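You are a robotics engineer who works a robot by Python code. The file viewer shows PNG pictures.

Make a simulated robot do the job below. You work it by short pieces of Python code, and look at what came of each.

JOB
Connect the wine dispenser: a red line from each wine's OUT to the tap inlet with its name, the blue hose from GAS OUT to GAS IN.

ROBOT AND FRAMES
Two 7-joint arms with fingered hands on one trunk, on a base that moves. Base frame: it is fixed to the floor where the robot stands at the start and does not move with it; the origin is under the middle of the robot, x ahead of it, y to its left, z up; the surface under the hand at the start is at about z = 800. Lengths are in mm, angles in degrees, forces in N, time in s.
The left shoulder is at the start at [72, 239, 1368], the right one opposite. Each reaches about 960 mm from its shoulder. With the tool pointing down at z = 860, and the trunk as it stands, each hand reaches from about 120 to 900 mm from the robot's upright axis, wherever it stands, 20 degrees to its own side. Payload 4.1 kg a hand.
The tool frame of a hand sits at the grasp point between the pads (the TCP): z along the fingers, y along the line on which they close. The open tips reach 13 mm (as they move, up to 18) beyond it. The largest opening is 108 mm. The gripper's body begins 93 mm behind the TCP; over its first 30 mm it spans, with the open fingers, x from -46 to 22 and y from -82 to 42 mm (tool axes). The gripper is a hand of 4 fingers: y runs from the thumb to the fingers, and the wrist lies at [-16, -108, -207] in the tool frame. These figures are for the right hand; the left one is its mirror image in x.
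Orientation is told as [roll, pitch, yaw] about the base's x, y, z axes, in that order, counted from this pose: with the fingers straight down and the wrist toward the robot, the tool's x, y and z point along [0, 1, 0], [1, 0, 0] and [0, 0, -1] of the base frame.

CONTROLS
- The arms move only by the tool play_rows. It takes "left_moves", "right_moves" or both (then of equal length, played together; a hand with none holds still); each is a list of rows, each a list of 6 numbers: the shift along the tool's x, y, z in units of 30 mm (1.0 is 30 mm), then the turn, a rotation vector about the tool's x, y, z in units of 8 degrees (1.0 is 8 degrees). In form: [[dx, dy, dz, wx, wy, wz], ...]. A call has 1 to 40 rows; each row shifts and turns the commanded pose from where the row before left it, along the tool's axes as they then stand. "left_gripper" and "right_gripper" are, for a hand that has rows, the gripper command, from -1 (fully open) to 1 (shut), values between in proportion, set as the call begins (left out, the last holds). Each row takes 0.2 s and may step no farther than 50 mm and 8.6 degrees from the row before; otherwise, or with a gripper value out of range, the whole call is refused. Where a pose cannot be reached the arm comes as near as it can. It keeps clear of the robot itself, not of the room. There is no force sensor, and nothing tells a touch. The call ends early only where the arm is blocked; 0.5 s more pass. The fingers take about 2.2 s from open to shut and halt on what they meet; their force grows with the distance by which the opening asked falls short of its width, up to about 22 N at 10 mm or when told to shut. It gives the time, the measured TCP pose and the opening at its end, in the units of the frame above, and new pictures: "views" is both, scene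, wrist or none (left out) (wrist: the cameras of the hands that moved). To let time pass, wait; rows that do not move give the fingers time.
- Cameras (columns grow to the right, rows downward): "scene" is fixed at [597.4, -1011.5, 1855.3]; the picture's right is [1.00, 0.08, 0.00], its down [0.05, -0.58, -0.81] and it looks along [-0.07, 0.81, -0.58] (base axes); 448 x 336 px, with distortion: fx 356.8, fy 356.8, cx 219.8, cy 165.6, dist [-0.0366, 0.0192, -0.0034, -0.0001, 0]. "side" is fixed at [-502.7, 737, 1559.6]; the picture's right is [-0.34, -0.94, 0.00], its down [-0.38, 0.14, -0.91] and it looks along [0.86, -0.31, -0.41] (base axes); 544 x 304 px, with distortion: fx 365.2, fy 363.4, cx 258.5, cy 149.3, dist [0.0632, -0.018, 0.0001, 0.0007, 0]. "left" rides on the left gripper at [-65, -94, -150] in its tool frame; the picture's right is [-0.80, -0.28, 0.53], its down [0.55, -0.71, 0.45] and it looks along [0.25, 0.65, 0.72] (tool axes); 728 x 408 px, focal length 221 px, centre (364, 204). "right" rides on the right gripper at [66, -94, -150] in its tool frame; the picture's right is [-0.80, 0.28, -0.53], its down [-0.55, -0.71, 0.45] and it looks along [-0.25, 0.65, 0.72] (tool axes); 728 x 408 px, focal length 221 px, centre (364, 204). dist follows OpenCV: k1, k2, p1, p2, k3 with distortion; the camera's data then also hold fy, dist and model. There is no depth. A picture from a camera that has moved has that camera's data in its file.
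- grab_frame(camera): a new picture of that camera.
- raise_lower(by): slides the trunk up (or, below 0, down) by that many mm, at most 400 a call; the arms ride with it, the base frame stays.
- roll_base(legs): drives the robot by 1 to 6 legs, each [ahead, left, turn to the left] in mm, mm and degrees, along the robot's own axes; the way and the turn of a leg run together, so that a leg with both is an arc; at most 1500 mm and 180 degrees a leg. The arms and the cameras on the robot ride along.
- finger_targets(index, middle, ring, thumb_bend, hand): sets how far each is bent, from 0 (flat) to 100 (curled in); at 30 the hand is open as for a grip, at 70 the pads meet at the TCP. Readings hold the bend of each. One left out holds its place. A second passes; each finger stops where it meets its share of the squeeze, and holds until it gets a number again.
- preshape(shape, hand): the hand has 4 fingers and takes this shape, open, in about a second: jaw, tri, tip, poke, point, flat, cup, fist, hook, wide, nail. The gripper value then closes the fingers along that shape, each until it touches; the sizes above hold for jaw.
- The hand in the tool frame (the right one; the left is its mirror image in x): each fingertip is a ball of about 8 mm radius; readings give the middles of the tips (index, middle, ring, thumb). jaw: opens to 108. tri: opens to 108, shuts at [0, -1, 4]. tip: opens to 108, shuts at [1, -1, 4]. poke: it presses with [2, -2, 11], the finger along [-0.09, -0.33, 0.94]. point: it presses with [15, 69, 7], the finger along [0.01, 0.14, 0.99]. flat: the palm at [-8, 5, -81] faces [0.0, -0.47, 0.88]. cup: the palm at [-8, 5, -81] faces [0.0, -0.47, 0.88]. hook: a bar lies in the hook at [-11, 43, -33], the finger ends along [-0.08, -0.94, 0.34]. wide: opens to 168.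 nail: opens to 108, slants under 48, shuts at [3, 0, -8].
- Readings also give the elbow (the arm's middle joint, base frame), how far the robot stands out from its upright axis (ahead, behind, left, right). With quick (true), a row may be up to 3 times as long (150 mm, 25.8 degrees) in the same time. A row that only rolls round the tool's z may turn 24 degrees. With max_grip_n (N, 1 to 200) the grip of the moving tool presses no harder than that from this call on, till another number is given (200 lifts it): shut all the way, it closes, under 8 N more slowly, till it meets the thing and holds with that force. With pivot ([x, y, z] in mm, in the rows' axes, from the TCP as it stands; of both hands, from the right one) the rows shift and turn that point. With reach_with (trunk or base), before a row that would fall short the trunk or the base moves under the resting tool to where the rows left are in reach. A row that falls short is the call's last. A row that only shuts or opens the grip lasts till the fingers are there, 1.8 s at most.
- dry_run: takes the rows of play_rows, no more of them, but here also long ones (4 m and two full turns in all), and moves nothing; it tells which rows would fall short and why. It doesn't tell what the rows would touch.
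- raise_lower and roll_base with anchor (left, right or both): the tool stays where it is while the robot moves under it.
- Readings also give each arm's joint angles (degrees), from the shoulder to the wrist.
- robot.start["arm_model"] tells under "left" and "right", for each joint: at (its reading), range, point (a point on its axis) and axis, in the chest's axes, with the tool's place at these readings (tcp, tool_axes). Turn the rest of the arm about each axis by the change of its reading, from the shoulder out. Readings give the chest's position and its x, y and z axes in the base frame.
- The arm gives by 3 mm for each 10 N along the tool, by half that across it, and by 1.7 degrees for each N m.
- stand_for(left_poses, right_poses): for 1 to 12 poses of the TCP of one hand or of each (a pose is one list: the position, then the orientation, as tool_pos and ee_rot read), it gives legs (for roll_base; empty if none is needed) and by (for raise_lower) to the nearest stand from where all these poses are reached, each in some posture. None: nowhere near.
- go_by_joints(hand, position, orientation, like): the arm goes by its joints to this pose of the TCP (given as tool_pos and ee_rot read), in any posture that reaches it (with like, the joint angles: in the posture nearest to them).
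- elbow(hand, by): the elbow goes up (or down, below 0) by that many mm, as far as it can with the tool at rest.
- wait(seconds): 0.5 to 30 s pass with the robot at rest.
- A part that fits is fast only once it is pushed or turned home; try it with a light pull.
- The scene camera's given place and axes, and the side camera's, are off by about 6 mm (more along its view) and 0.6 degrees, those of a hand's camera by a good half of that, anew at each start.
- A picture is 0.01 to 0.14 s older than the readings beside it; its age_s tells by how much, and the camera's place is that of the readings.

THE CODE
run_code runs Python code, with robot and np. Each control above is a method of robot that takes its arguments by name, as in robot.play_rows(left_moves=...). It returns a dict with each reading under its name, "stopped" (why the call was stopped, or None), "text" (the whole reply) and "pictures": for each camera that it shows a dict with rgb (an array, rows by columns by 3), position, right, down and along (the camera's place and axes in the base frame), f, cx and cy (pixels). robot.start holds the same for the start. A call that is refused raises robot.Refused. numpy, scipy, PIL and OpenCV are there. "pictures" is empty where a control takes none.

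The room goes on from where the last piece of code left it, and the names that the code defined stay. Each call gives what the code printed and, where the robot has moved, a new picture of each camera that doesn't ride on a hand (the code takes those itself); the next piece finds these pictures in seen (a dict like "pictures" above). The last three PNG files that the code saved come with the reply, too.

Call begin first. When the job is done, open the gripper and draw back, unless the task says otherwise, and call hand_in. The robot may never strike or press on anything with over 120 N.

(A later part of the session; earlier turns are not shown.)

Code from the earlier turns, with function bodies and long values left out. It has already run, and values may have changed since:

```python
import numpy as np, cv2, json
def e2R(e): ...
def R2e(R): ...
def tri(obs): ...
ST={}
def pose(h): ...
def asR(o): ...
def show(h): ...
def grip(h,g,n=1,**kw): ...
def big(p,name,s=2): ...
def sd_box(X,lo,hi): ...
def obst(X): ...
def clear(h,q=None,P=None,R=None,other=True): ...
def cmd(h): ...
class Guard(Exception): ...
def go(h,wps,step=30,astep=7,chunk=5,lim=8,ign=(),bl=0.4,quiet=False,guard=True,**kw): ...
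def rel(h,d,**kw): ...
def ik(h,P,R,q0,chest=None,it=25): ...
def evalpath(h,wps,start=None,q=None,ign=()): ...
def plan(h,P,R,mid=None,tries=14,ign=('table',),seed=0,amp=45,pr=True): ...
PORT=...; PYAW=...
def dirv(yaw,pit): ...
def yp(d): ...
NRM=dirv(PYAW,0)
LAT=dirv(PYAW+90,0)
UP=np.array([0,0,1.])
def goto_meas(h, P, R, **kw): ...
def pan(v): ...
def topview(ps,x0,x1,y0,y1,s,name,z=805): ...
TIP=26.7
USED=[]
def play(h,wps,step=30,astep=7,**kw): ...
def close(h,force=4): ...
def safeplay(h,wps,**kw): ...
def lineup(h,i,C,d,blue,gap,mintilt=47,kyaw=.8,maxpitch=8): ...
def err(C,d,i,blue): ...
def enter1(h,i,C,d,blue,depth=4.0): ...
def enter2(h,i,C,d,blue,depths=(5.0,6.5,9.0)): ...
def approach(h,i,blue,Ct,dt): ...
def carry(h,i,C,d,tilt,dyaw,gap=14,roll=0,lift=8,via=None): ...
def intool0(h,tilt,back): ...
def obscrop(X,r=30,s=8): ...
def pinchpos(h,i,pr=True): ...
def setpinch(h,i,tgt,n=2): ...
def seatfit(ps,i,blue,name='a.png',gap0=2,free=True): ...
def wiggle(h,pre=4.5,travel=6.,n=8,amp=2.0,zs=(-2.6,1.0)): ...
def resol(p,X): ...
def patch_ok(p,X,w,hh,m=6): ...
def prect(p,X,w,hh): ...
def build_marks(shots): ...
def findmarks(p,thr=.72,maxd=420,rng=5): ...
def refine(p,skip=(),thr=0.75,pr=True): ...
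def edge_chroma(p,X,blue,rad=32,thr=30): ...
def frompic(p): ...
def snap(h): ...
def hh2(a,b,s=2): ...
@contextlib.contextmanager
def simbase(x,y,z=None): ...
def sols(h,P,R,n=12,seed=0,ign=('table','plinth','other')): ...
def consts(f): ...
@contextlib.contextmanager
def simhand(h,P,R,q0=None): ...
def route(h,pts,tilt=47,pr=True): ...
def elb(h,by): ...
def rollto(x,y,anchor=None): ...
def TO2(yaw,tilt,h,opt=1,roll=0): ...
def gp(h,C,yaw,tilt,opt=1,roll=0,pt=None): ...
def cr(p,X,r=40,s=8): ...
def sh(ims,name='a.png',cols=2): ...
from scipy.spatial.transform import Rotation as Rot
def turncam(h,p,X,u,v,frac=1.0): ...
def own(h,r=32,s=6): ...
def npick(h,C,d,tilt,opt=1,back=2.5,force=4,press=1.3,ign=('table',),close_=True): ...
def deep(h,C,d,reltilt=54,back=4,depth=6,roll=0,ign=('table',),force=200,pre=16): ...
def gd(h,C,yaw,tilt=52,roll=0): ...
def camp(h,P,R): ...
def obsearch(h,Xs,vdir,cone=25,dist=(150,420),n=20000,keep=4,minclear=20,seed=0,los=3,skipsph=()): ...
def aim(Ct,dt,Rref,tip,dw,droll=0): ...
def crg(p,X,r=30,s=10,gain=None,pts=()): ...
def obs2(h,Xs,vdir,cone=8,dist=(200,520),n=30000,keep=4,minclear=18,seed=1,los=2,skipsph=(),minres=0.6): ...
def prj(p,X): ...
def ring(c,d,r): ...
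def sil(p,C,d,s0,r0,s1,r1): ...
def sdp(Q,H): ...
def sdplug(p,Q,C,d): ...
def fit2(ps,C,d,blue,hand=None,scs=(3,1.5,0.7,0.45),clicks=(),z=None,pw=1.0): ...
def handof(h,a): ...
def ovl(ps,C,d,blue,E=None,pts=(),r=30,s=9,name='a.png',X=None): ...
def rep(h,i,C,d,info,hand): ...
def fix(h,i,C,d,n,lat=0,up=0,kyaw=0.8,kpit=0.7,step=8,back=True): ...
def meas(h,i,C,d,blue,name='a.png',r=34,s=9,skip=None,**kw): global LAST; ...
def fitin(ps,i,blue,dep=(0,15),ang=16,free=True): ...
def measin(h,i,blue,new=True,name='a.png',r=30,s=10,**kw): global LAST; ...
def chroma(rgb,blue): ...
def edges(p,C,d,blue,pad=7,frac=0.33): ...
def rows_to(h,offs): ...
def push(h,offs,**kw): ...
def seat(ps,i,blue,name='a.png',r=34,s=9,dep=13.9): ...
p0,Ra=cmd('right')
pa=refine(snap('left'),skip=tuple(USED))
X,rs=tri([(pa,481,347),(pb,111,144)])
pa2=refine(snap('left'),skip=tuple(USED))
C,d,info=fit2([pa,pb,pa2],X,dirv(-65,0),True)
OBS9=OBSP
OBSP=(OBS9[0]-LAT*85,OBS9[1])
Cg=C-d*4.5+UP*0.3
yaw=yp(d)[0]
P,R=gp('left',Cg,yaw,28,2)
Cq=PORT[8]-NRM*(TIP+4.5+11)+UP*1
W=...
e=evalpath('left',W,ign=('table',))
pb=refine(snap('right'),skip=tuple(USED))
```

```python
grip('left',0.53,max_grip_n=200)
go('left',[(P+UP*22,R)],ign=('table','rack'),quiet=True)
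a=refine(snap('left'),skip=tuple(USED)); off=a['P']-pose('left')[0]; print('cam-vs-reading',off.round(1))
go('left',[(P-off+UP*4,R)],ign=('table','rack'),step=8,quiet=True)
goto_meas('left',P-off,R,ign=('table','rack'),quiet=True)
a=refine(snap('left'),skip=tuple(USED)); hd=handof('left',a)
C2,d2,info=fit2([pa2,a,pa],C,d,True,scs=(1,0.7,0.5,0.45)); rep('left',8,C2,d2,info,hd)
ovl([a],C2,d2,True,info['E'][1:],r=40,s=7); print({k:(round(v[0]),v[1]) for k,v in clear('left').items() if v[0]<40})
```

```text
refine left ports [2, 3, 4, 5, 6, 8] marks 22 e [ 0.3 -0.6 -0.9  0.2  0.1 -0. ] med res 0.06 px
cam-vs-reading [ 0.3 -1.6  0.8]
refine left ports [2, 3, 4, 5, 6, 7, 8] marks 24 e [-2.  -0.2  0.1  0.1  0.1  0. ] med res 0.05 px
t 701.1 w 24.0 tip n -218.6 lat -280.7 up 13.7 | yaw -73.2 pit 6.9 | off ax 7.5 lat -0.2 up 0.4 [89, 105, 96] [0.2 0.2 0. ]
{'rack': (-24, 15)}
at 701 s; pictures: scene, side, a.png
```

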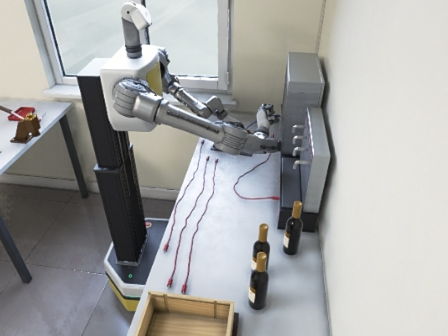

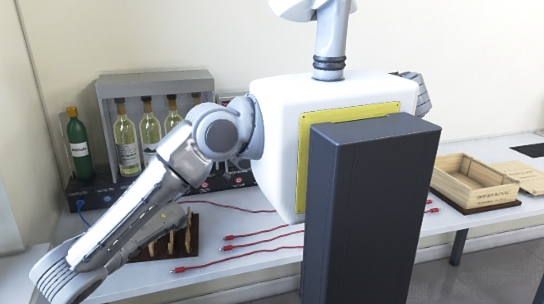

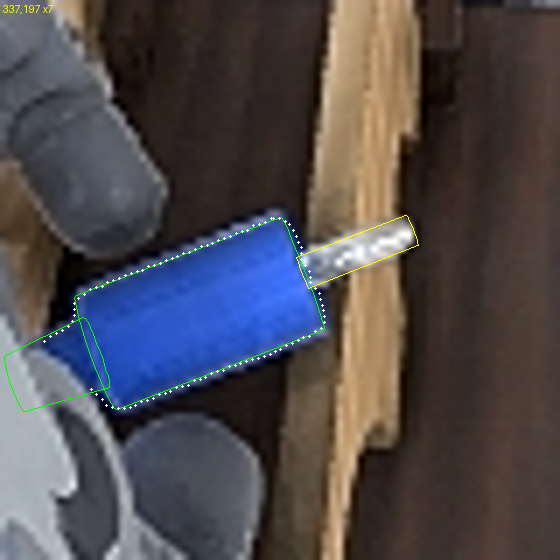

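```python
p0,Ra=cmd('left'); play('left',[(p0+d*2.2,Ra)],step=6)
close('left',4)
p0,Ra=cmd('left'); play('left',[(p0+UP*8,Ra),(p0+UP*16,Ra),(p0+UP*28,Ra)]); print(ST['left_grip_width'])
W=[gp('left',c,y,tl,2,ro) for c,y,tl,ro in [((640,690,885),-45,29,0),((705,790,878),-15,30,0),((735,850,850),PYAW,30,0),(Cq,PYAW,30,0)]]
go('left',W,ign=('table','rack'),chunk=30,step=18,astep=6)
C,d,e=meas('left',8,PORT[8]-NRM*(TIP+10),dirv(PYAW,3),True,s=8)
```

```text
closed 6.1 t 703.2
5.8
left [759.9 862.9 833.5] [-30.3   0.   86.1] w 5.7 elb [296.6 776.3 993.1] q [ 14.4  31.9 -15.8  82.9  -9.7 -72.  117.8] t 708.9
   err [ 0.4 -1.2  0.3] [-0.  -0.3 -0.3] {'plinth': (33, 14), 'cab': (32, 0), 'table': (33, 14)}
t 708.9 w 5.7 tip n -12.9 lat 2.2 up -2.1 | yaw 3.7 pit 12.8 | off ax 1.1 lat 0.9 up -9.5 [55, 69] [-0.1 -0.3]
at 709 s; pictures: scene, side, a.png
```

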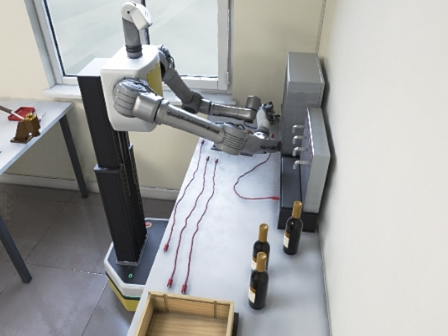

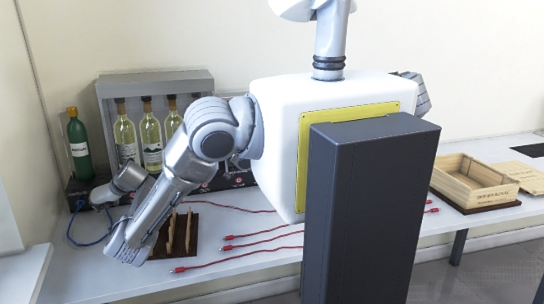

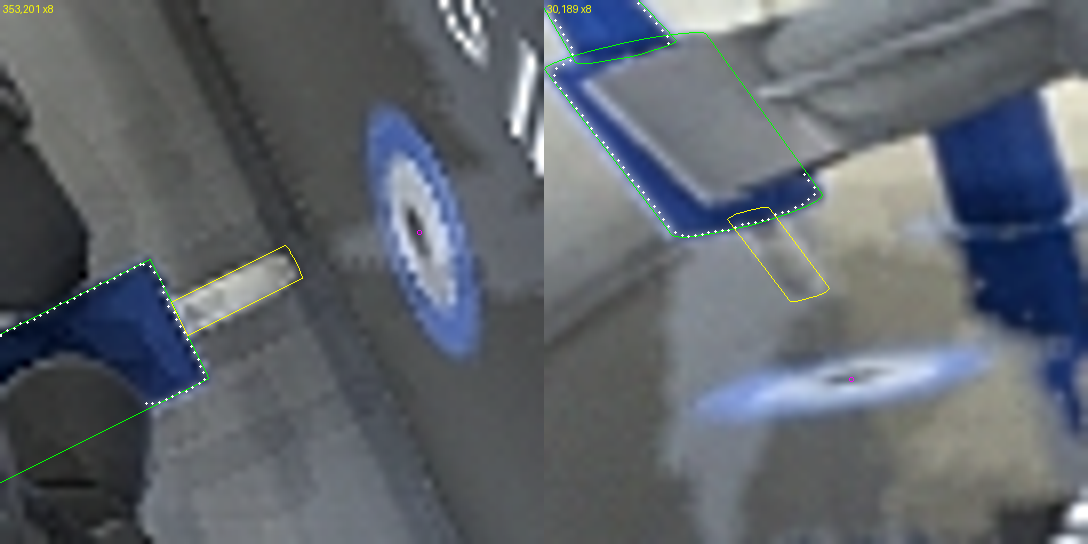

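```python
C,d=fix('left',8,C,d,-3.5,kyaw=0.7,kpit=0.2)
C,d,e=meas('left',8,C,d,True,skip=tuple(USED),s=8)
print({k:(round(v[0]),v[1]) for k,v in clear('left').items() if v[0]<30})
```

```text
t 709.9 w 5.7 tip n -3.5 lat -0.0 up -1.1 | yaw 1.0 pit 9.9 | off ax 1.2 lat 1.2 up -10.0 [65, 70] [-0.  -0.4]
{'plinth': (23, 14), 'cab': (18, 0)}
at 710 s; pictures: scene, side, a.png
```

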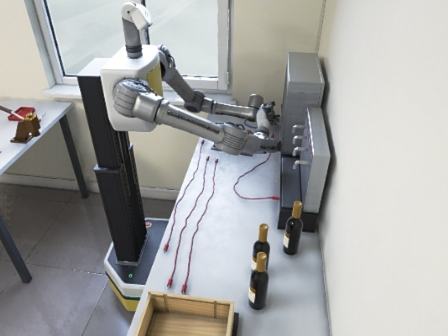

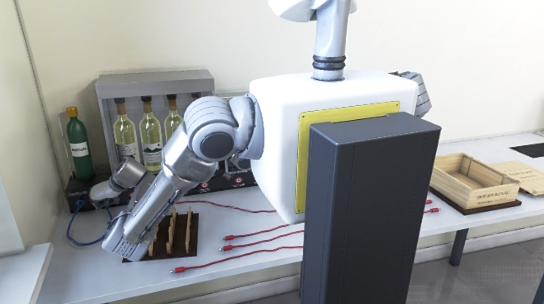

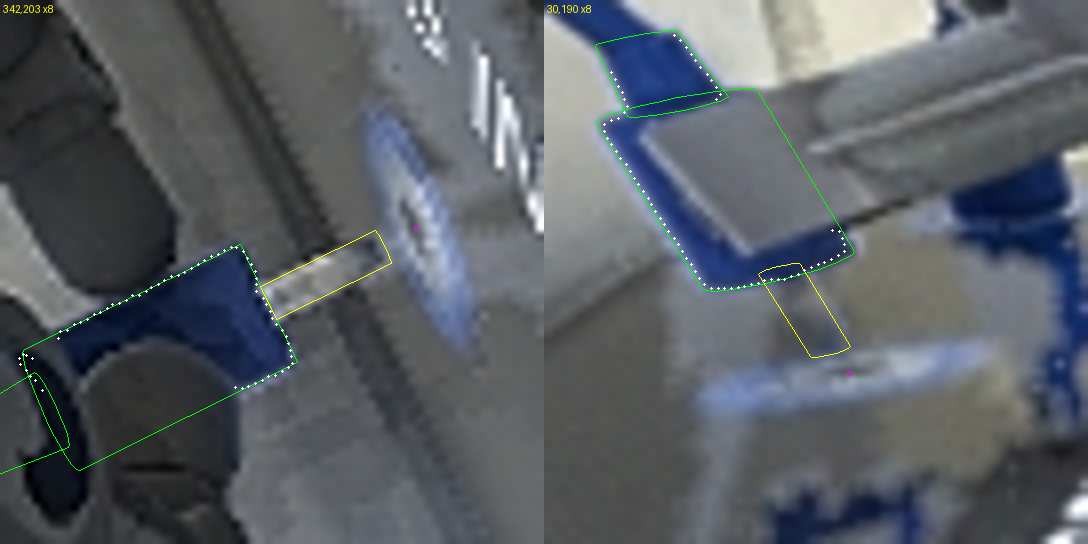

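```python
p0,R0_=cmd('left'); Ct=R0_.T@(C-p0); dt=R0_.T@d
for ro in (0,-25,-32,-40):
  for n in (-8,14):
    Pn,Rn=aim(Ct,dt,R0_,PORT[8]+NRM*n,NRM,ro)
    q,e=ik('left',Pn,Rn,np.array(ST['left_joint angles']),it=60)
    print(ro,n,np.round(R2e(Rn)),pan(Pn+Rn@np.array([-65,-94,-150.])-PORT[8]).round(),{k:(round(v[0]),v[1]) for k,v in clear('left',q=q,P=Pn,R=Rn).items() if v[0]<25})
```

```text
0 -8 [-18.   0.  83.] [-25. -95. 165.] {'cab': (-3, 0)}
0 14 [-18.   0.  83.] [ -3. -95. 165.] {'plinth': (4, 14), 'cab': (-25, 0)}
-25 -8 [-19.  25.  82.] [-25. -16. 190.] {'cab': (-3, 0)}
-25 14 [-19.  25.  82.] [ -3. -16. 190.] {'plinth': (4, 14), 'cab': (-24, 0)}
-32 -8 [-20.  32.  82.] [-25.   7. 190.] {'cab': (8, 0)}
-32 14 [-20.  32.  82.] [ -3.   7. 190.] {'plinth': (4, 14), 'cab': (-2, 0), 'gas': (14, 0)}
-40 -8 [-21.  40.  82.] [-25.  34. 187.] {}
-40 14 [-21.  40.  82.] [ -3.  34. 187.] {'plinth': (4, 14), 'cab': (24, 0), 'gas': (12, 0)}
at 710 s; pictures: none, as the robot has not moved
```

```python
dn=dirv(PYAW,6)
P1,R1_=aim(Ct,dt,R0_,PORT[8]-NRM*14,d,-5)
P2,R2_=aim(Ct,dt,R0_,PORT[8]-NRM*14,dn,-24)
P3,R3_=aim(Ct,dt,R0_,PORT[8]-NRM*9,NRM,-38)
go('left',[(P1,R1_),(P2,R2_),(P3,R3_)],ign=('table','plinth'),chunk=30,step=12,astep=6,lim=3)
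C,d,e=meas('left',8,PORT[8]-NRM*(TIP+9),NRM,True,skip=tuple(USED),s=8)
```

```text
left [763.1 863.9 842.5] [-20.4  38.3  81.8] w 0.0 elb [ 346.6  811.5 1051.1] q [ 23.9  38.6  -3.4  72.6  40.3 -80.8  93. ] t 712.1
   err [-0.3 -0.4  0.3] [-0.2  0.1 -0. ] {'plinth': (27, 14), 'cab': (25, 0), 'gas': (34, 0), 'table': (35, 12)}
t 712.1 w 0.0 tip n -16.2 lat -9.1 up -3.6 | yaw -14.6 pit 0.2 | off ax -4.3 lat -9.2 up -12.1 [24, 0] [-0.1  0. ]
at 712 s; pictures: scene, side, a.png
```

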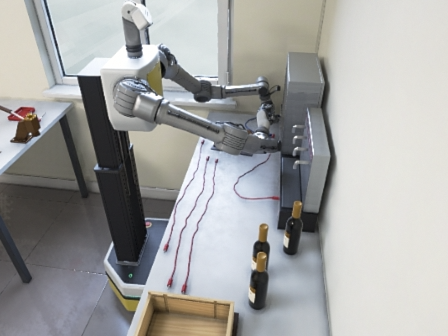

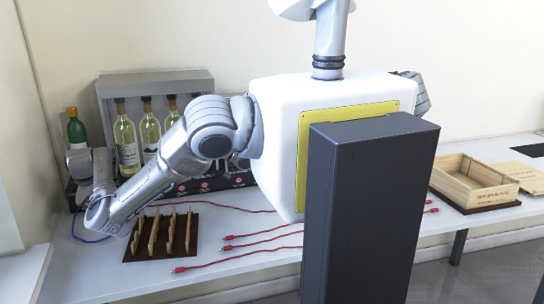

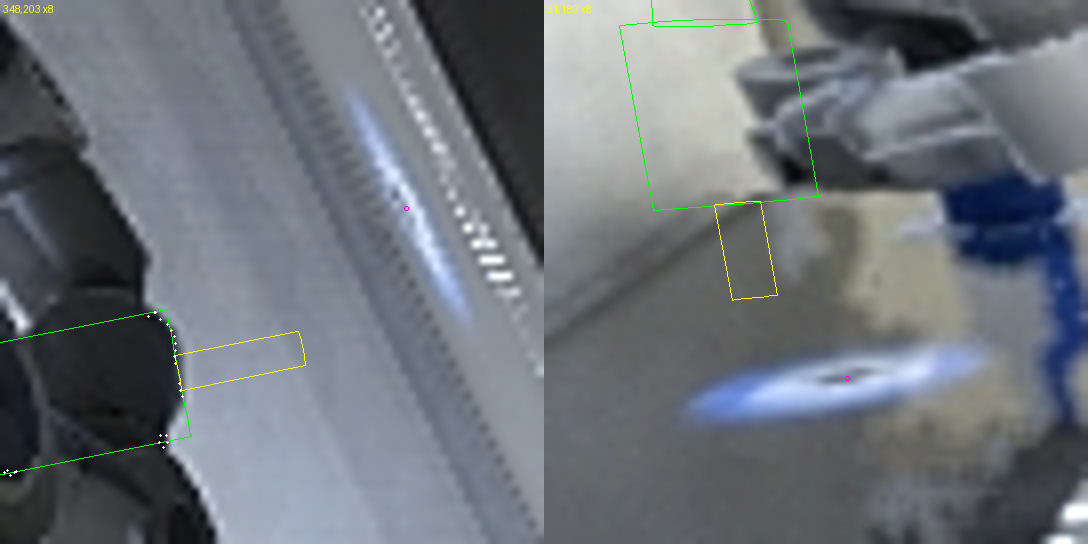

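```python
grip('left',0.48,max_grip_n=200)
go('left',[gp('left',[700,830,930],-15,22,2)],ign=('table','plinth'),quiet=True)
pa=refine(snap('left'),skip=tuple(USED)); pb=refine(snap('right'),skip=tuple(USED))
big(pa,'a.png',1)
```

```text
refine left ports [6, 7, 8] marks 11 e [-0.2 -0.4 -0.4  0.1 -0.   0. ] med res 0.05 px
refine right ports [7, 8] marks 7 e [-0.3  0.1  0.8 -0.1 -0.  -0.1] med res 0.06 px
at 715 s; pictures: scene, side, a.png
```

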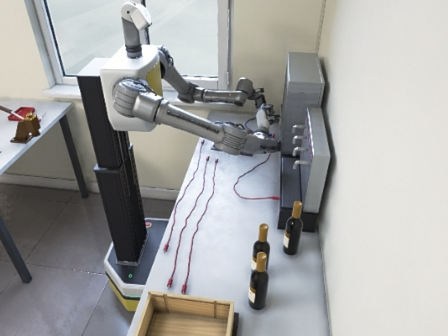

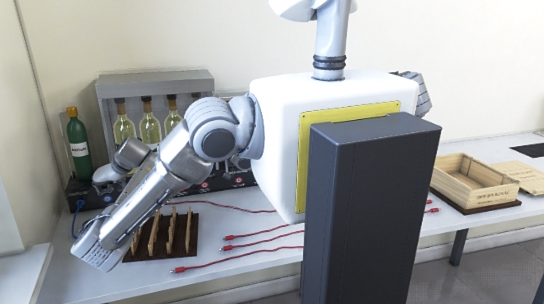

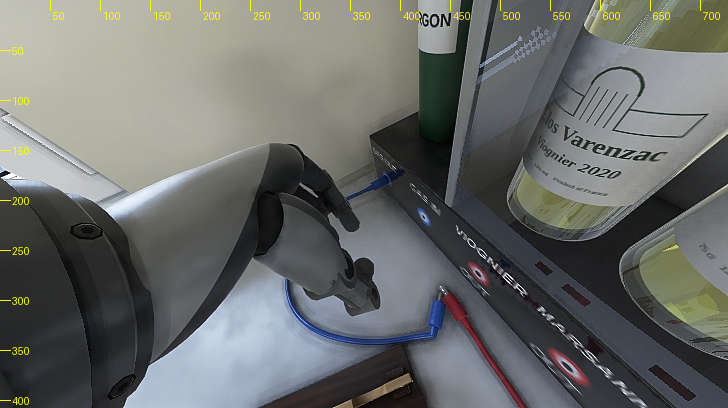

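```python
topview([pa],620,820,690,930,4,'a.png',807)
```

```text
at 715 s; pictures: a.png
```

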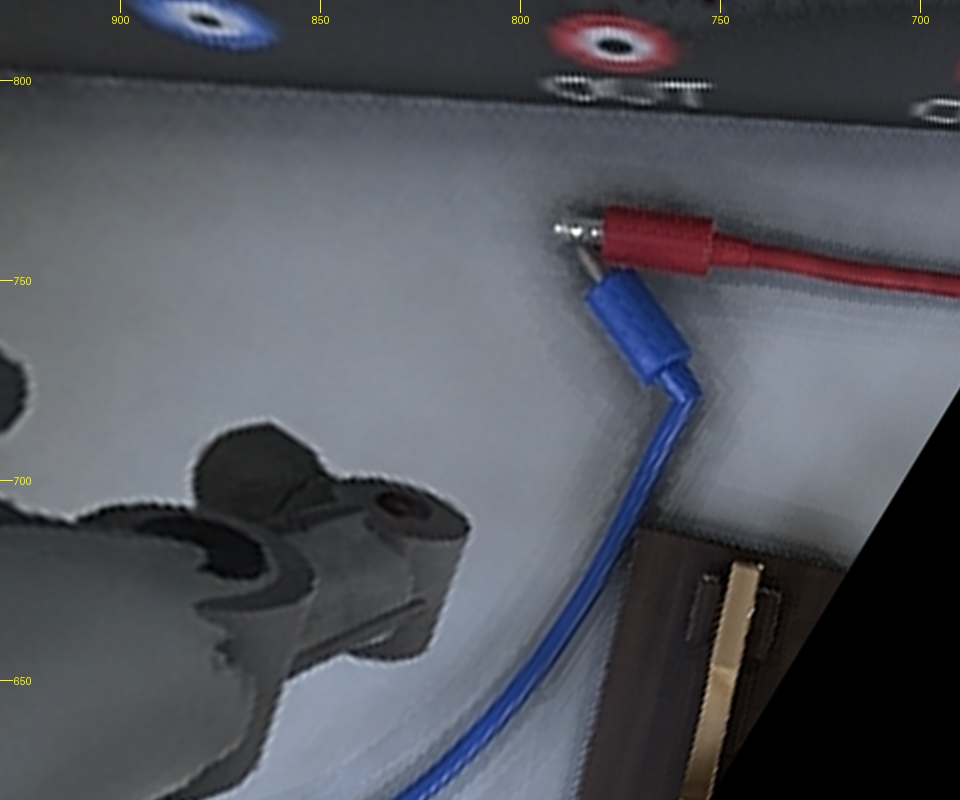

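```python
C,d,info=fit2([pa],np.array([738,770,807.4]),dirv(36,0),True,z=807.4); print(C,yp(d),info['n'])
P,R=gp('left',np.r_[C[:2],809.5]-d*3.5,16,29,2)
q,e=ik('left',P,R,np.array(ST['left_joint angles']),it=60); print({k:(round(v[0]),v[1]) for k,v in clear('left',q=q,P=P,R=R).items() if v[0]<30})
go('left',[(P+UP*50,R),(P+UP*20,R)],ign=('table',),quiet=True,lim=3)
a=refine(snap('left'),skip=tuple(USED)); off=a['P']-pose('left')[0]; print(off.round(1))
sh([crg(a,C,40,7)])
```

```text
[738.  770.3 807.4] [35.5 -0.6] [92]
{'cab': (12, 0), 'table': (0, 14), 'rack': (-23, 6)}
left [738.2 767.3 852.3] [-29.   -0.2 105.9] w 28.1 elb [332.4 717.5 979.2] q [ 20.1  23.1 -23.3  86.1 -17.  -99.7 135.1] t 716.6
Traceback (most recent call last):
  File "code173", line 4, in <module>
    go('left',[(P+UP*50,R),(P+UP*20,R)],ign=('table',),quiet=True,lim=3)
    ~~^^^^^^^^^^^^^^^^^^^^^^^^^^^^^^^^^^^^^^^^^^^^^^^^^^^^^^^^^^^^^^^^^^
Guard: row 5 of 6: {'rack': (-3, 6)} ikerr 0 q [ 20.  23. -24.  81. -17. -95. 138.]
at 717 s; pictures: scene, side
```

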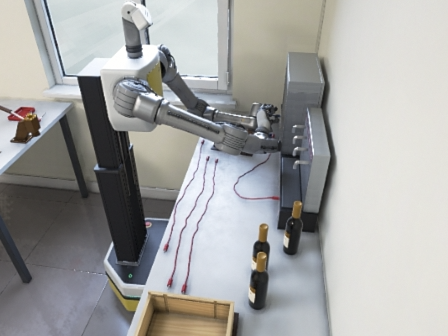

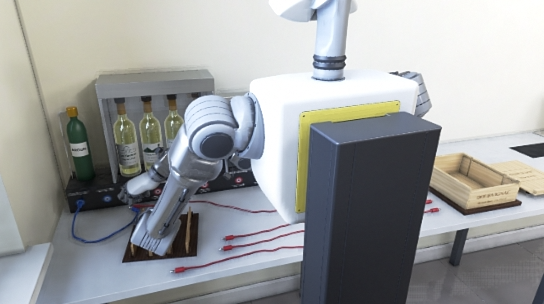

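```python
RAILS=[(28,846),(83,853),(138,862),(192,853)]
_obst0=obst
def obst(X):
    o=_obst0(X); Z=(np.asarray(X)-np.array([408,600,0.]))@Rot.from_euler('z',-12,degrees=True).as_matrix()
    v=sd_box(Z,(0,0,800),(232,222,814))
    for y,t in RAILS: v=np.minimum(v,sd_box(Z,(3,y-7,800),(228,y+7,t)))
    o['rack']=v; return o
Rr=Rot.from_euler('z',-12,degrees=True).as_matrix()
print([(np.array([408,600,0.])+Rr@np.array([225,y,t])).round() for y,t in RAILS])
P,R=gp('left',np.r_[C[:2],809.5]-d*1.5,7,20,2)
q,e=ik('left',P,R,np.array(ST['left_joint angles']),it=60); print({k:(round(v[0]),v[1]) for k,v in clear('left',q=q,P=P,R=R).items() if v[0]<30})
go('left',[(P+UP*45,R),(P+UP*20,R)],ign=('table',),quiet=True,lim=1)
a=refine(snap('left'),skip=tuple(USED)); off=a['P']-pose('left')[0]; print(off.round(1))
E4=np.array([408,600,0.])+Rr@np.array([225,192,853])
sh([crg(a,C,40,7),crg(pa,E4,40,7,pts=[(E4,(255,0,0))])])
```

```text
[array([634., 581., 846.]), array([645., 634., 853.]), array([657., 688., 862.]), array([668., 741., 853.])]
{'cab': (1, 0), 'table': (0, 14), 'rack': (9, 5)}
left [738.2 767.3 852.3] [-29.   -0.2 105.9] w 28.1 elb [332.4 717.5 979.2] q [ 20.1  23.1 -23.3  86.1 -17.  -99.7 135.1] t 716.6
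Traceback (most recent call last):
  File "code174", line 12, in <module>
    go('left',[(P+UP*45,R),(P+UP*20,R)],ign=('table',),quiet=True,lim=1)
    ~~^^^^^^^^^^^^^^^^^^^^^^^^^^^^^^^^^^^^^^^^^^^^^^^^^^^^^^^^^^^^^^^^^^
Guard: row 0 of 3: {'cab': (1, 0)} ikerr 0 q [ 21.  26. -23.  86.  -9. -99. 124.]
at 717 s; pictures: none, as the robot has not moved
```

```python
P,R=gp('left',np.r_[C[:2],809.5]-d*1.5,4,21,2)
print({k:(round(v[0]),v[1]) for k,v in clear('left',q=q,P=P,R=R).items() if v[0]<30})
grip('left',0.42,max_grip_n=200)
go('left',[(P+UP*45,R),(P+UP*20,R)],ign=('table',),quiet=True,lim=3)
a=refine(snap('left'),skip=tuple(USED)); off=a['P']-pose('left')[0]; print(off.round(1))
E4=np.array([408,600,0.])+Rr@np.array([225,192,853])
sh([crg(a,C,40,7),crg(pa,E4,40,7,pts=[(E4,(255,0,0))])])
```

```text
{'cab': (8, 0), 'table': (0, 14), 'rack': (9, 5)}
refine left ports [6, 7, 8] marks 5 e [-0.3 -0.4 -0.7 -0.   0.  -0.1] med res 0.06 px
[ 0.7  0.8 -0.8]
at 718 s; pictures: scene, side, a.png
```

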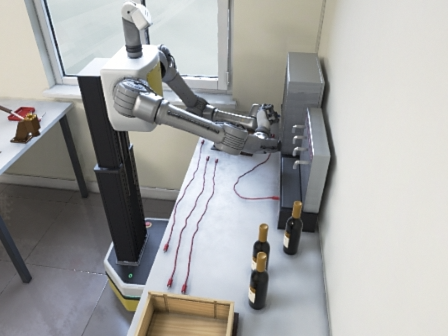

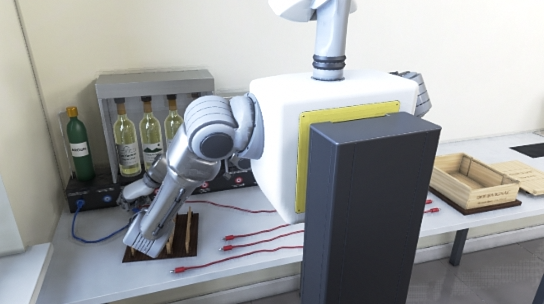

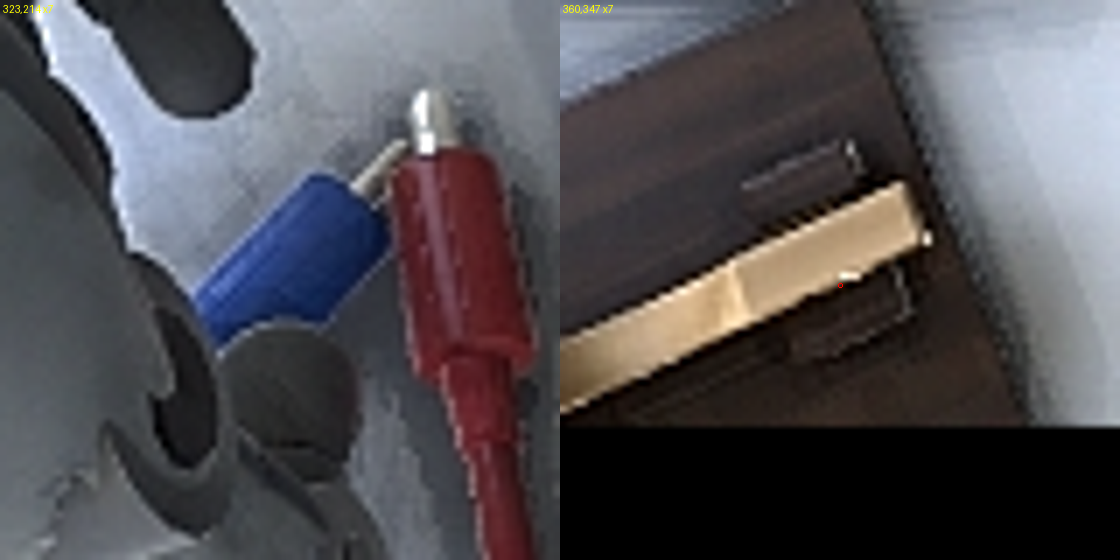

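```python
Pg=P-off*[1,1,0]+LAT*2.5
goto_meas('left',Pg+UP*5,R,ign=('table',),quiet=True,lim=1); rel('left',-UP*6.3,ign=('table',),step=4,bl=0.7,quiet=True,lim=1)
im=[crg(snap('left'),C,35,6)]
grip('left',1,n=3,max_grip_n=4); print(ST['left_grip_width']); im.append(crg(snap('left'),C,35,6))
p0,Ra=cmd('left')
go('left',[(p0+UP*2+np.array([-3,8,0.]),Ra),(p0+UP*3+np.array([-8,60,0.]),Ra)],ign=('table',),step=12,quiet=True,lim=1); print(ST['left_grip_width'])
im.append(crg(snap('left'),pose('left')[0]+UP*8,35,6))
sh(im,cols=3)
```

```text
11.2
12.2
at 723 s; pictures: scene, side, a.png
```

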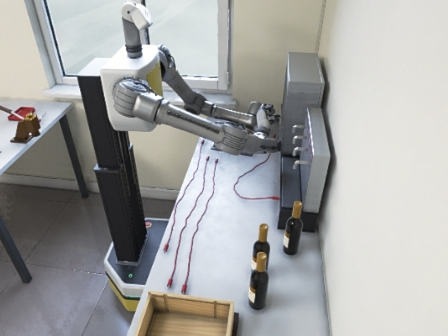

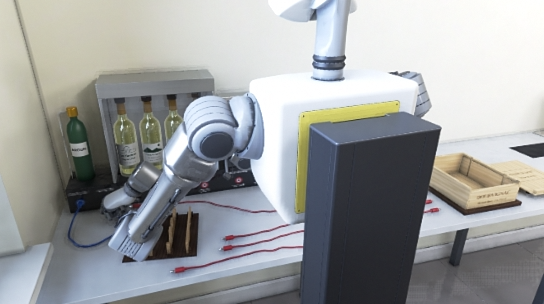

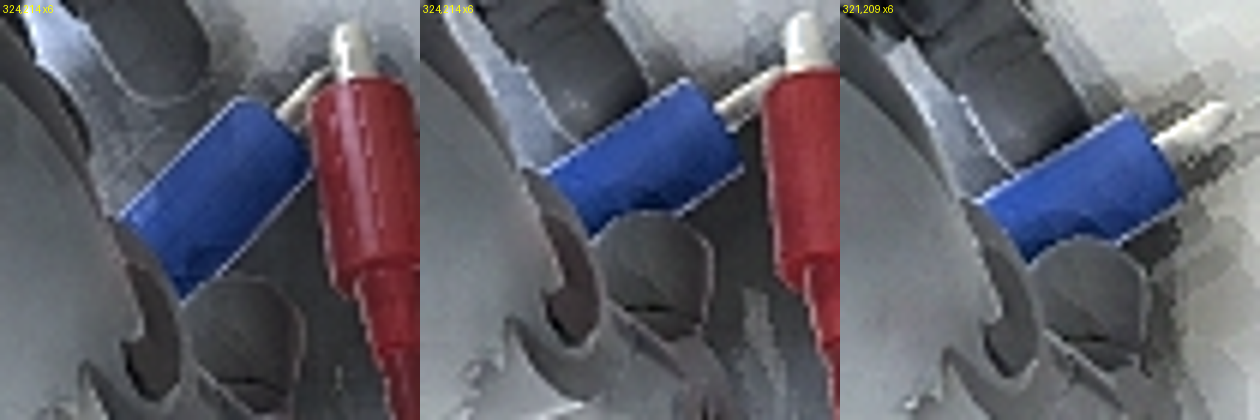

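```python
p0,Ra=cmd('left'); play('left',[(p0-UP*3+LAT*15,Ra)],step=8)
grip('left',1,n=6,max_grip_n=14); print(ST['left_grip_width']); X=pose('left')[0]+UP*7; im=[crg(snap('left'),X,35,6)]
grip('left',1,n=3,max_grip_n=4); print(ST['left_grip_width'],ST['left_fingertips']); a=refine(snap('left'),skip=tuple(USED))
hd=handof('left',a)
C,d,info=fit2([a],hd[0]+dirv(8,0)*3-UP*2,dirv(10,0),True,z=807.4); rep('left',8,C,d,info,hd)
sh(im+ovl([a],C,d,True,info['E'],r=35,s=6,name=None))
```

```text
11.2
12.6 [[-1.6, 13.4, -8.2], [8.7, -1.6, -62.3], [26.5, -4.7, -69.9], [-0.8, -14.4, -9.0]]
refine left ports [7, 8] marks 6 e [-0.2  0.3 -0.1  0.1 -0.  -0. ] med res 0.07 px
t 726.6 w 12.6 tip n -40.5 lat -10.7 up -33.0 | yaw 13.3 pit -0.2 | off ax 3.4 lat 1.8 up -1.7 [49] [-0.1]
at 727 s; pictures: scene, side, a.png
```

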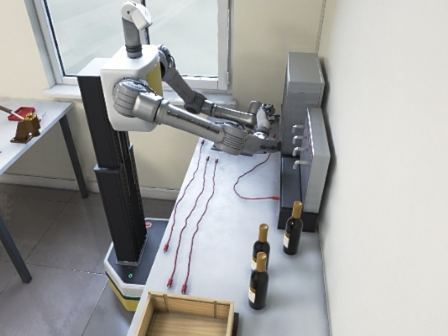

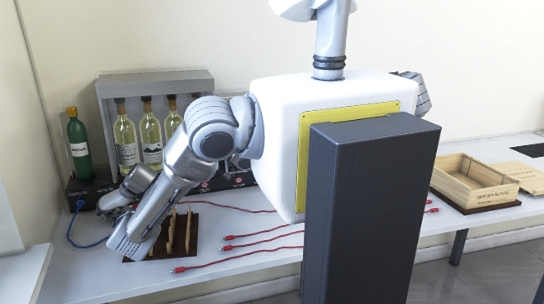

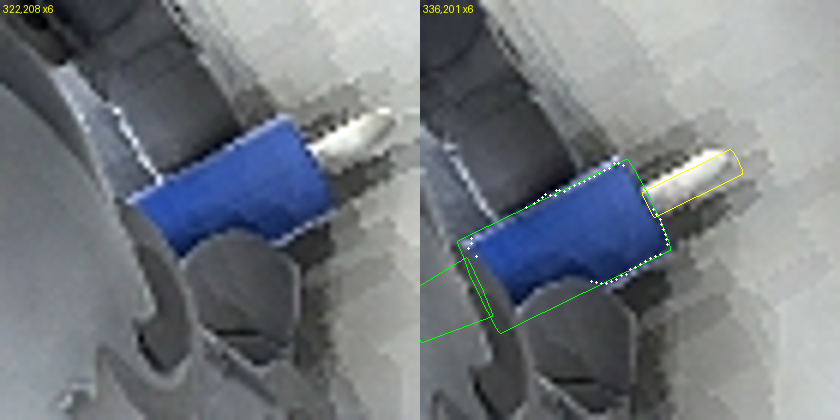

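```python
p0,Ra=cmd('left'); mid=p0+Ra@np.array([-1.2,-0.5,-8.6]); pt=np.array([-1.2,-0.5,-8.6])
W=[gp('left',mid,4,27,2,pt=pt),gp('left',mid,4,33,2,pt=pt)]
go('left',W,ign=('table',),astep=4,quiet=True,lim=1)
Cq=PORT[8]-NRM*(TIP+3.5+11)+UP*1.5-LAT*1
W=[gp('left',mid+UP*12,2,33,2,pt=pt),gp('left',Cq,PYAW-4,32,2,pt=pt)]
go('left',W,ign=('table',),chunk=30,step=12,astep=5,quiet=True,lim=1)
C,d,e=meas('left',8,PORT[8]-NRM*(TIP+10),dirv(PYAW+2,5),True,name=None,s=6); im=LAST[2]
if ST['left_grip_width']>8:
    C,d=fix('left',8,C,d,-3.5,kpit=0.0)
    C,d,e=meas('left',8,C,d,True,skip=tuple(USED),name=None,s=6); im=im+LAST[2]
sh(im,cols=4)
```

```text
t 729.6 w 10.6 tip n -11.1 lat 0.7 up 4.9 | yaw 4.4 pit 11.8 | off ax 2.8 lat 0.5 up -1.1 [48, 35] [-0.  -0.2]
t 730.5 w 10.7 tip n -3.3 lat 0.5 up 0.3 | yaw 1.6 pit 11.0 | off ax 2.5 lat 0.1 up -0.4 [53, 31] [ 0.  -0.2]
at 731 s; pictures: scene, side, a.png
```

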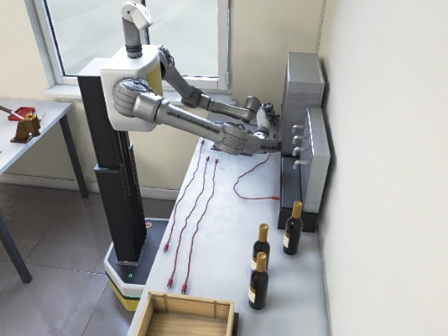

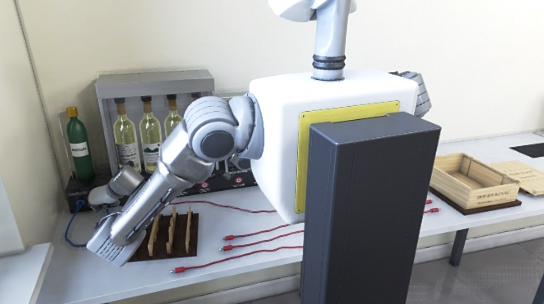

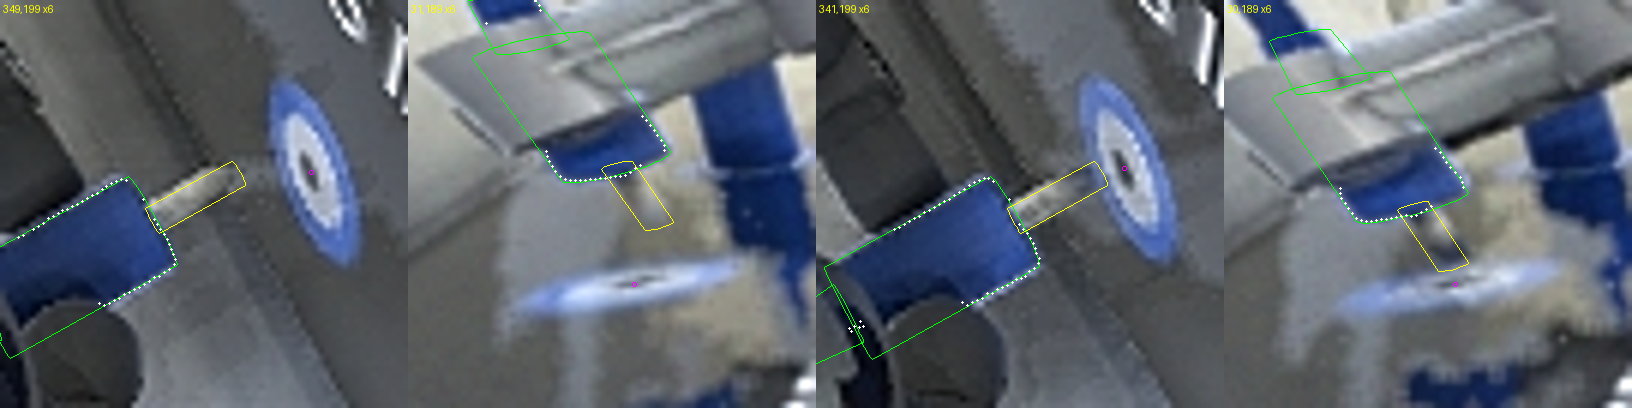

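```python
C,d=fix('left',8,C,d,3.0,lat=0,up=0.2,kyaw=0.5,kpit=0.25,step=6)
push('left',[(0.6,0,1.5),(1.1,0,3.0),(1.3,0,4.3)])
C,d,e=meas('left',8,PORT[8]+NRM*(3.5-TIP)-UP*1,dirv(PYAW+1,2),True,scs=(2.5,1.2,0.7,0.45),s=9)
print({k:(round(v[0]),v[1]) for k,v in clear('left').items() if v[0]<30})
```

```text
lag [ 0.9  1.2 -0.7] w 10.7
t 737.3 w 10.7 tip n 1.0 lat 0.7 up 11.3 | yaw 0.5 pit 29.2 | off ax 0.6 lat -0.2 up -3.8 [59, 36] [0.2 0.1]
{'plinth': (14, 14), 'cab': (24, 0)}
at 738 s; pictures: scene, side, a.png
```

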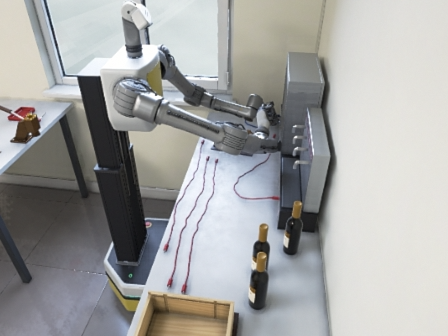

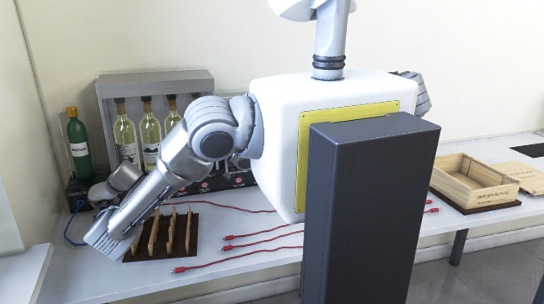

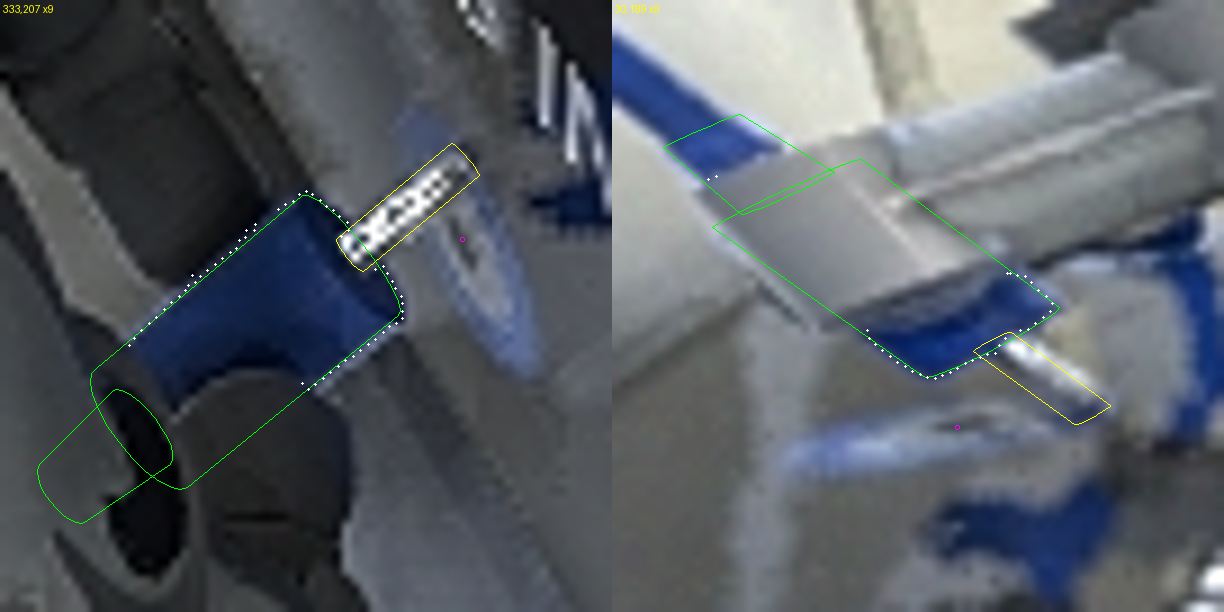

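```python
pt=np.array([-1.2,-0.5,-8.6])
push('left',[(-8,0,0),(-25,0,-2)])
go('left',[gp('left',[728,858,822],PYAW,32,2,pt=pt),gp('left',[728,858,813],PYAW,32,2,pt=pt)],ign=('table',),step=10,quiet=True,lim=1)
P,R=gp('left',[728,858,809.3],PYAW,32,2,pt=pt)
go('left',[(P,R)],ign=('table',),step=4,bl=0.7,lim=1)
grip('left',0.60,n=2,max_grip_n=200)
a=refine(snap('left'),skip=tuple(USED)); hd=handof('left',a); sh([crg(a,hd[0],40,7)])
```

```text
lag [ 1.8  1.1 -0.1] w 10.8
left [731.8 859.5 804.6] [-32.3  -0.1  86.5] w 11.1 elb [265.5 791.8 993.4] q [ 10.3  34.6 -21.2  83.9 -11.2 -68.5 126.8] t 743.4
   err [0.2 1.2 3.2] [ 0.1 -0.3  0.1] {'table': (5, 15)}
refine left ports [7, 8] marks 6 e [-0.2 -1.1 -0.3  0.2  0.   0.1] med res 0.10 px
at 745 s; pictures: scene, side, a.png
```

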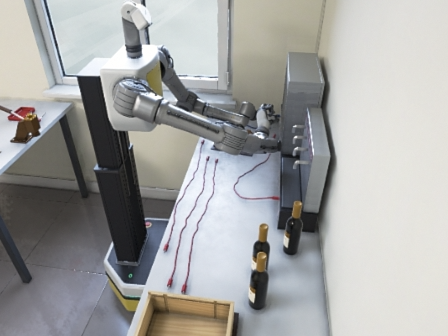

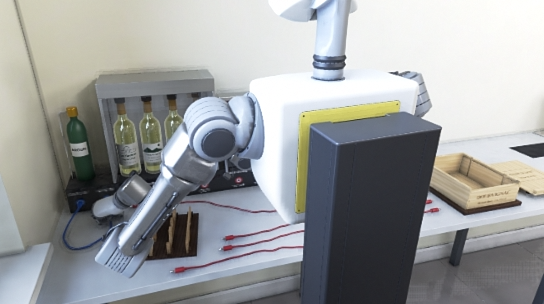

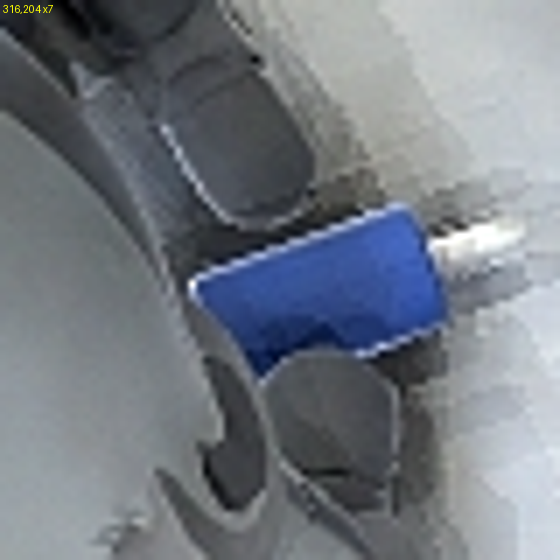

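```python
C,d,info=fit2([a],hd[0]+NRM*2-UP*2,dirv(PYAW,0),True,z=807.4); rep('left',8,C,d,info,hd); show('left'); print(cmd('left')[0])
v=pan(C-d*6-hd[0]); print(v)
push('left',[(0,0,3),(v[0],v[1]*0.7,3),(v[0],v[1]*0.7,0.3)])
a=refine(snap('left'),skip=tuple(USED)); hd=handof('left',a)
C,d,info=fit2([a],C,d,True,z=807.4); rep('left',8,C,d,info,hd); ovl([a],C,d,True,info['E'],r=35,s=6);
```

```text
t 745.1 w 22.5 tip n -40.0 lat -7.7 up -32.1 | yaw 3.6 pit 1.6 | off ax 3.7 lat -2.2 up -2.6 [79] [0.]
left [732.2 858.2 800.4] [-32.1   0.   86.2] w 22.5 elb [265.5 791.8 993.4] q [ 10.2  34.5 -21.3  83.7 -11.2 -68.3 126.8] t 745.1
[731.7 859.1 803.6]
[-2.1 -2.3 -2.6]
lag [ 0.3 -1.4 -1.6] w 21.8
refine left ports [7, 8] marks 6 e [-1.6 -0.5  0.6  0.1 -0.   0. ] med res 0.12 px
t 746.0 w 21.8 tip n -40.6 lat -10.4 up -31.9 | yaw 3.3 pit 2.0 | off ax 4.7 lat -2.3 up -2.9 [82] [-0.]
at 746 s; pictures: scene, side, a.png
```

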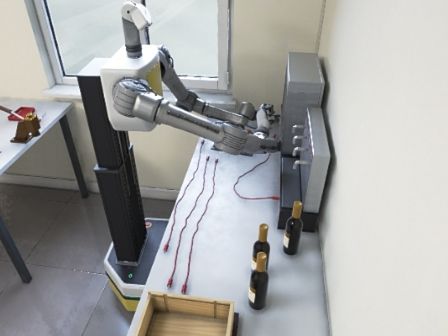

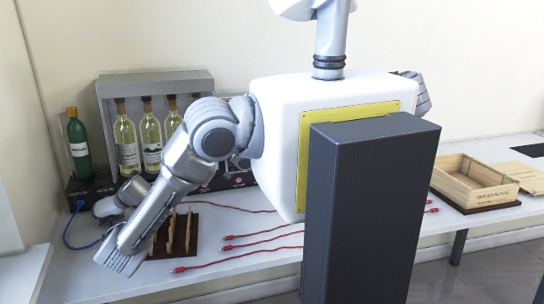

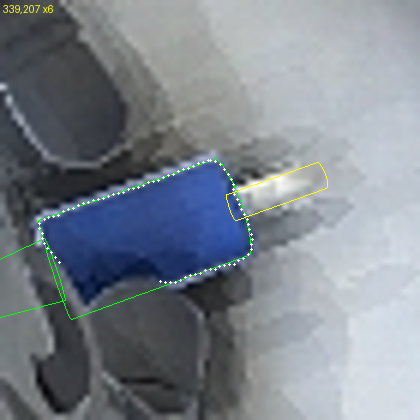

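```python
def align(h,i,blue,C,d,kpit=0.0,tol=1.0,nin=3.0,wmin=7.5):
    ims=[]
    C,d,e=meas(h,i,C,d,blue,name=None,s=6); ims=LAST[2]
    for k in range(3):
        if ST[h+'_grip_width']<wmin: sh(ims,cols=4); raise Guard('width')
        if min(len(edges(p,C,d,blue)) for p in LAST[:2])<15: sh(ims,cols=4); raise Guard('lost')
        C,d=fix(h,i,C,d,-3.0,kpit=kpit if k==0 else 0,kyaw=0.8 if k==0 else 0.3)
        C,d,e=meas(h,i,C,d,blue,skip=tuple(USED),name=None,s=6)
        if max(abs(e[1]),abs(e[2]))<tol*1.6: break
    else:
        sh(ims+LAST[2],cols=4); raise Guard('not aligned')
    ims=LAST[2]
    C,d=fix(h,i,C,d,nin,lat=0,up=0.0,kyaw=0,kpit=0,step=8)
    C,d,e=meas(h,i,C,d,blue,name=None,s=6,scs=(2,1.2,0.7,0.45)); sh(ims+LAST[2],cols=4)
    return C,d,e
push('left',[(-1.3,0,-0.5),(-1.3,0,-2.2)])
close('left',4)
p0,Ra=cmd('left')
Cq=PORT[8]-NRM*(TIP+6+9)+UP*0.5
W=[(p0+UP*10,Ra),gp('left',Cq,PYAW-2,31,2,pt=pt)]
go('left',W,ign=('table',),chunk=30,step=12,astep=5,quiet=True,lim=1)
C,d,e=align('left',8,True,PORT[8]-NRM*(TIP+9),dirv(PYAW+1,6))
```

```text
lag [ 1.2 -1.2  0.3] w 21.8
closed 11.1 t 747.4
t 749.4 w 11.2 tip n -8.8 lat 1.3 up 0.4 | yaw 3.0 pit 7.7 | off ax 4.7 lat 0.9 up -1.7 [76, 42] [-0.  -0.2]
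t 750.2 w 11.2 tip n -3.6 lat -0.8 up -0.4 | yaw 2.1 pit 6.5 | off ax 4.6 lat 0.4 up -1.0 [89, 43] [ 0.  -0.1]
t 750.9 w 11.2 tip n 3.1 lat 0.3 up 0.3 | yaw 1.0 pit 8.6 | off ax 4.0 lat 0.9 up -2.3 [75, 40] [ 0.1 -0.1]
at 751 s; pictures: scene, side, a.png
```

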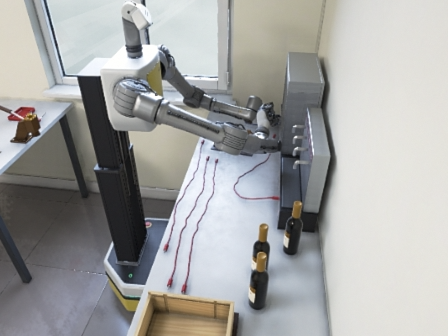

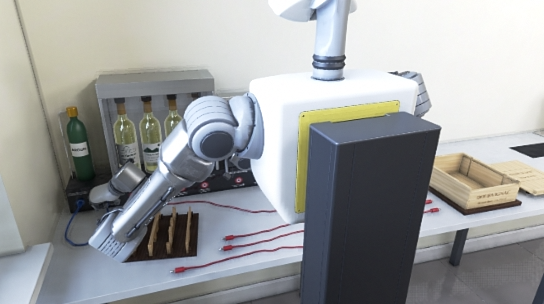

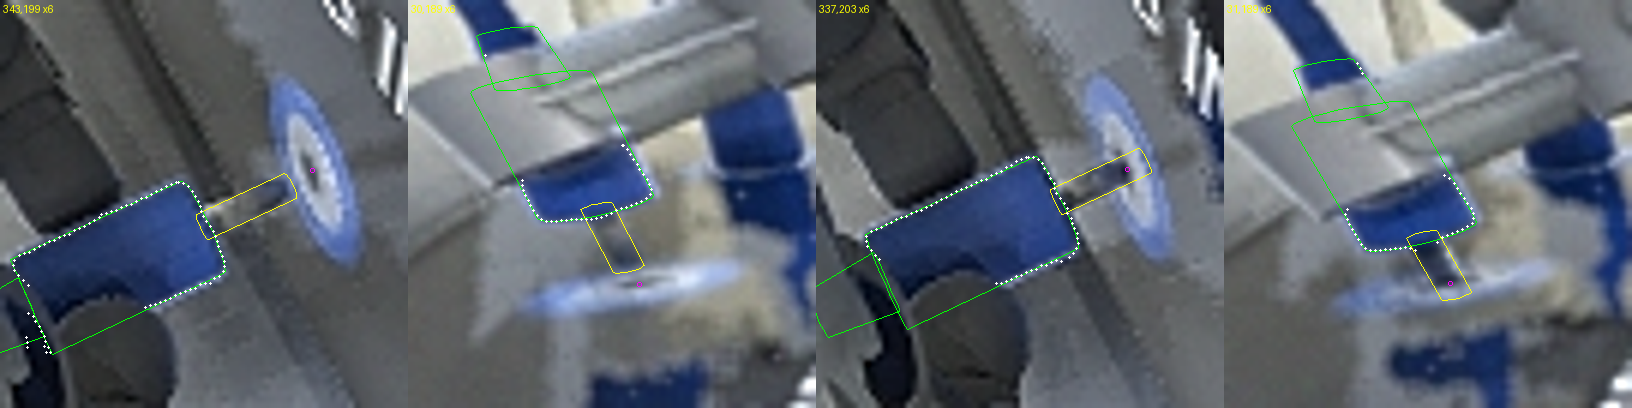

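```python
def level(h,i,blue,C,d,fw=1.3):
    y,p=yp(d); L=TIP+4
    up=L*np.sin(np.radians(p-1)); la=L*np.sin(np.radians(y-PYAW))*0.7
    push(h,[(fw*0.6,la*0.2,up*0.2),(fw*0.9,la*0.6,up*0.6),(fw,la,up)])
    dn=dirv(PYAW+(y-PYAW)*0.4,2); n=(C+d*TIP-PORT[i])@NRM+0.6
    return meas(h,i,PORT[i]+NRM*n-dn*TIP,dn,blue,scs=(2.5,1.2,0.7,0.45),s=6,name=None)
def shove(h,dist=10,up=0.6):
    offs=[(0,0,0),(0.3,0,up*0.3),(1,0,up*0.7)]+[(x,0,up) for x in list(np.arange(3,dist,2.))+[dist]]
    push(h,offs,**{h+'_gripper':1},max_grip_n=200)
C,d,e=level('left',8,True,C,d); im=LAST[2]
if e[0]>2.3 and abs(e[1])<1.5 and abs(e[2])<1.5 and abs(yp(d)[1])<5:
    shove('left',10)
    C,d,e=measin('left',8,True,dep=(2,12),ang=8,name=None,s=6); im=im+LAST[2]
sh(im,cols=4)
```

```text
lag [-0.6 -0.7 -0.4] w 11.2
t 752.0 w 11.2 tip n 4.2 lat -0.8 up 1.8 | yaw -1.8 pit 4.3 | off ax 3.7 lat 1.1 up -2.8 [75, 39] [ 0.1 -0. ]
at 752 s; pictures: scene, side, a.png
```

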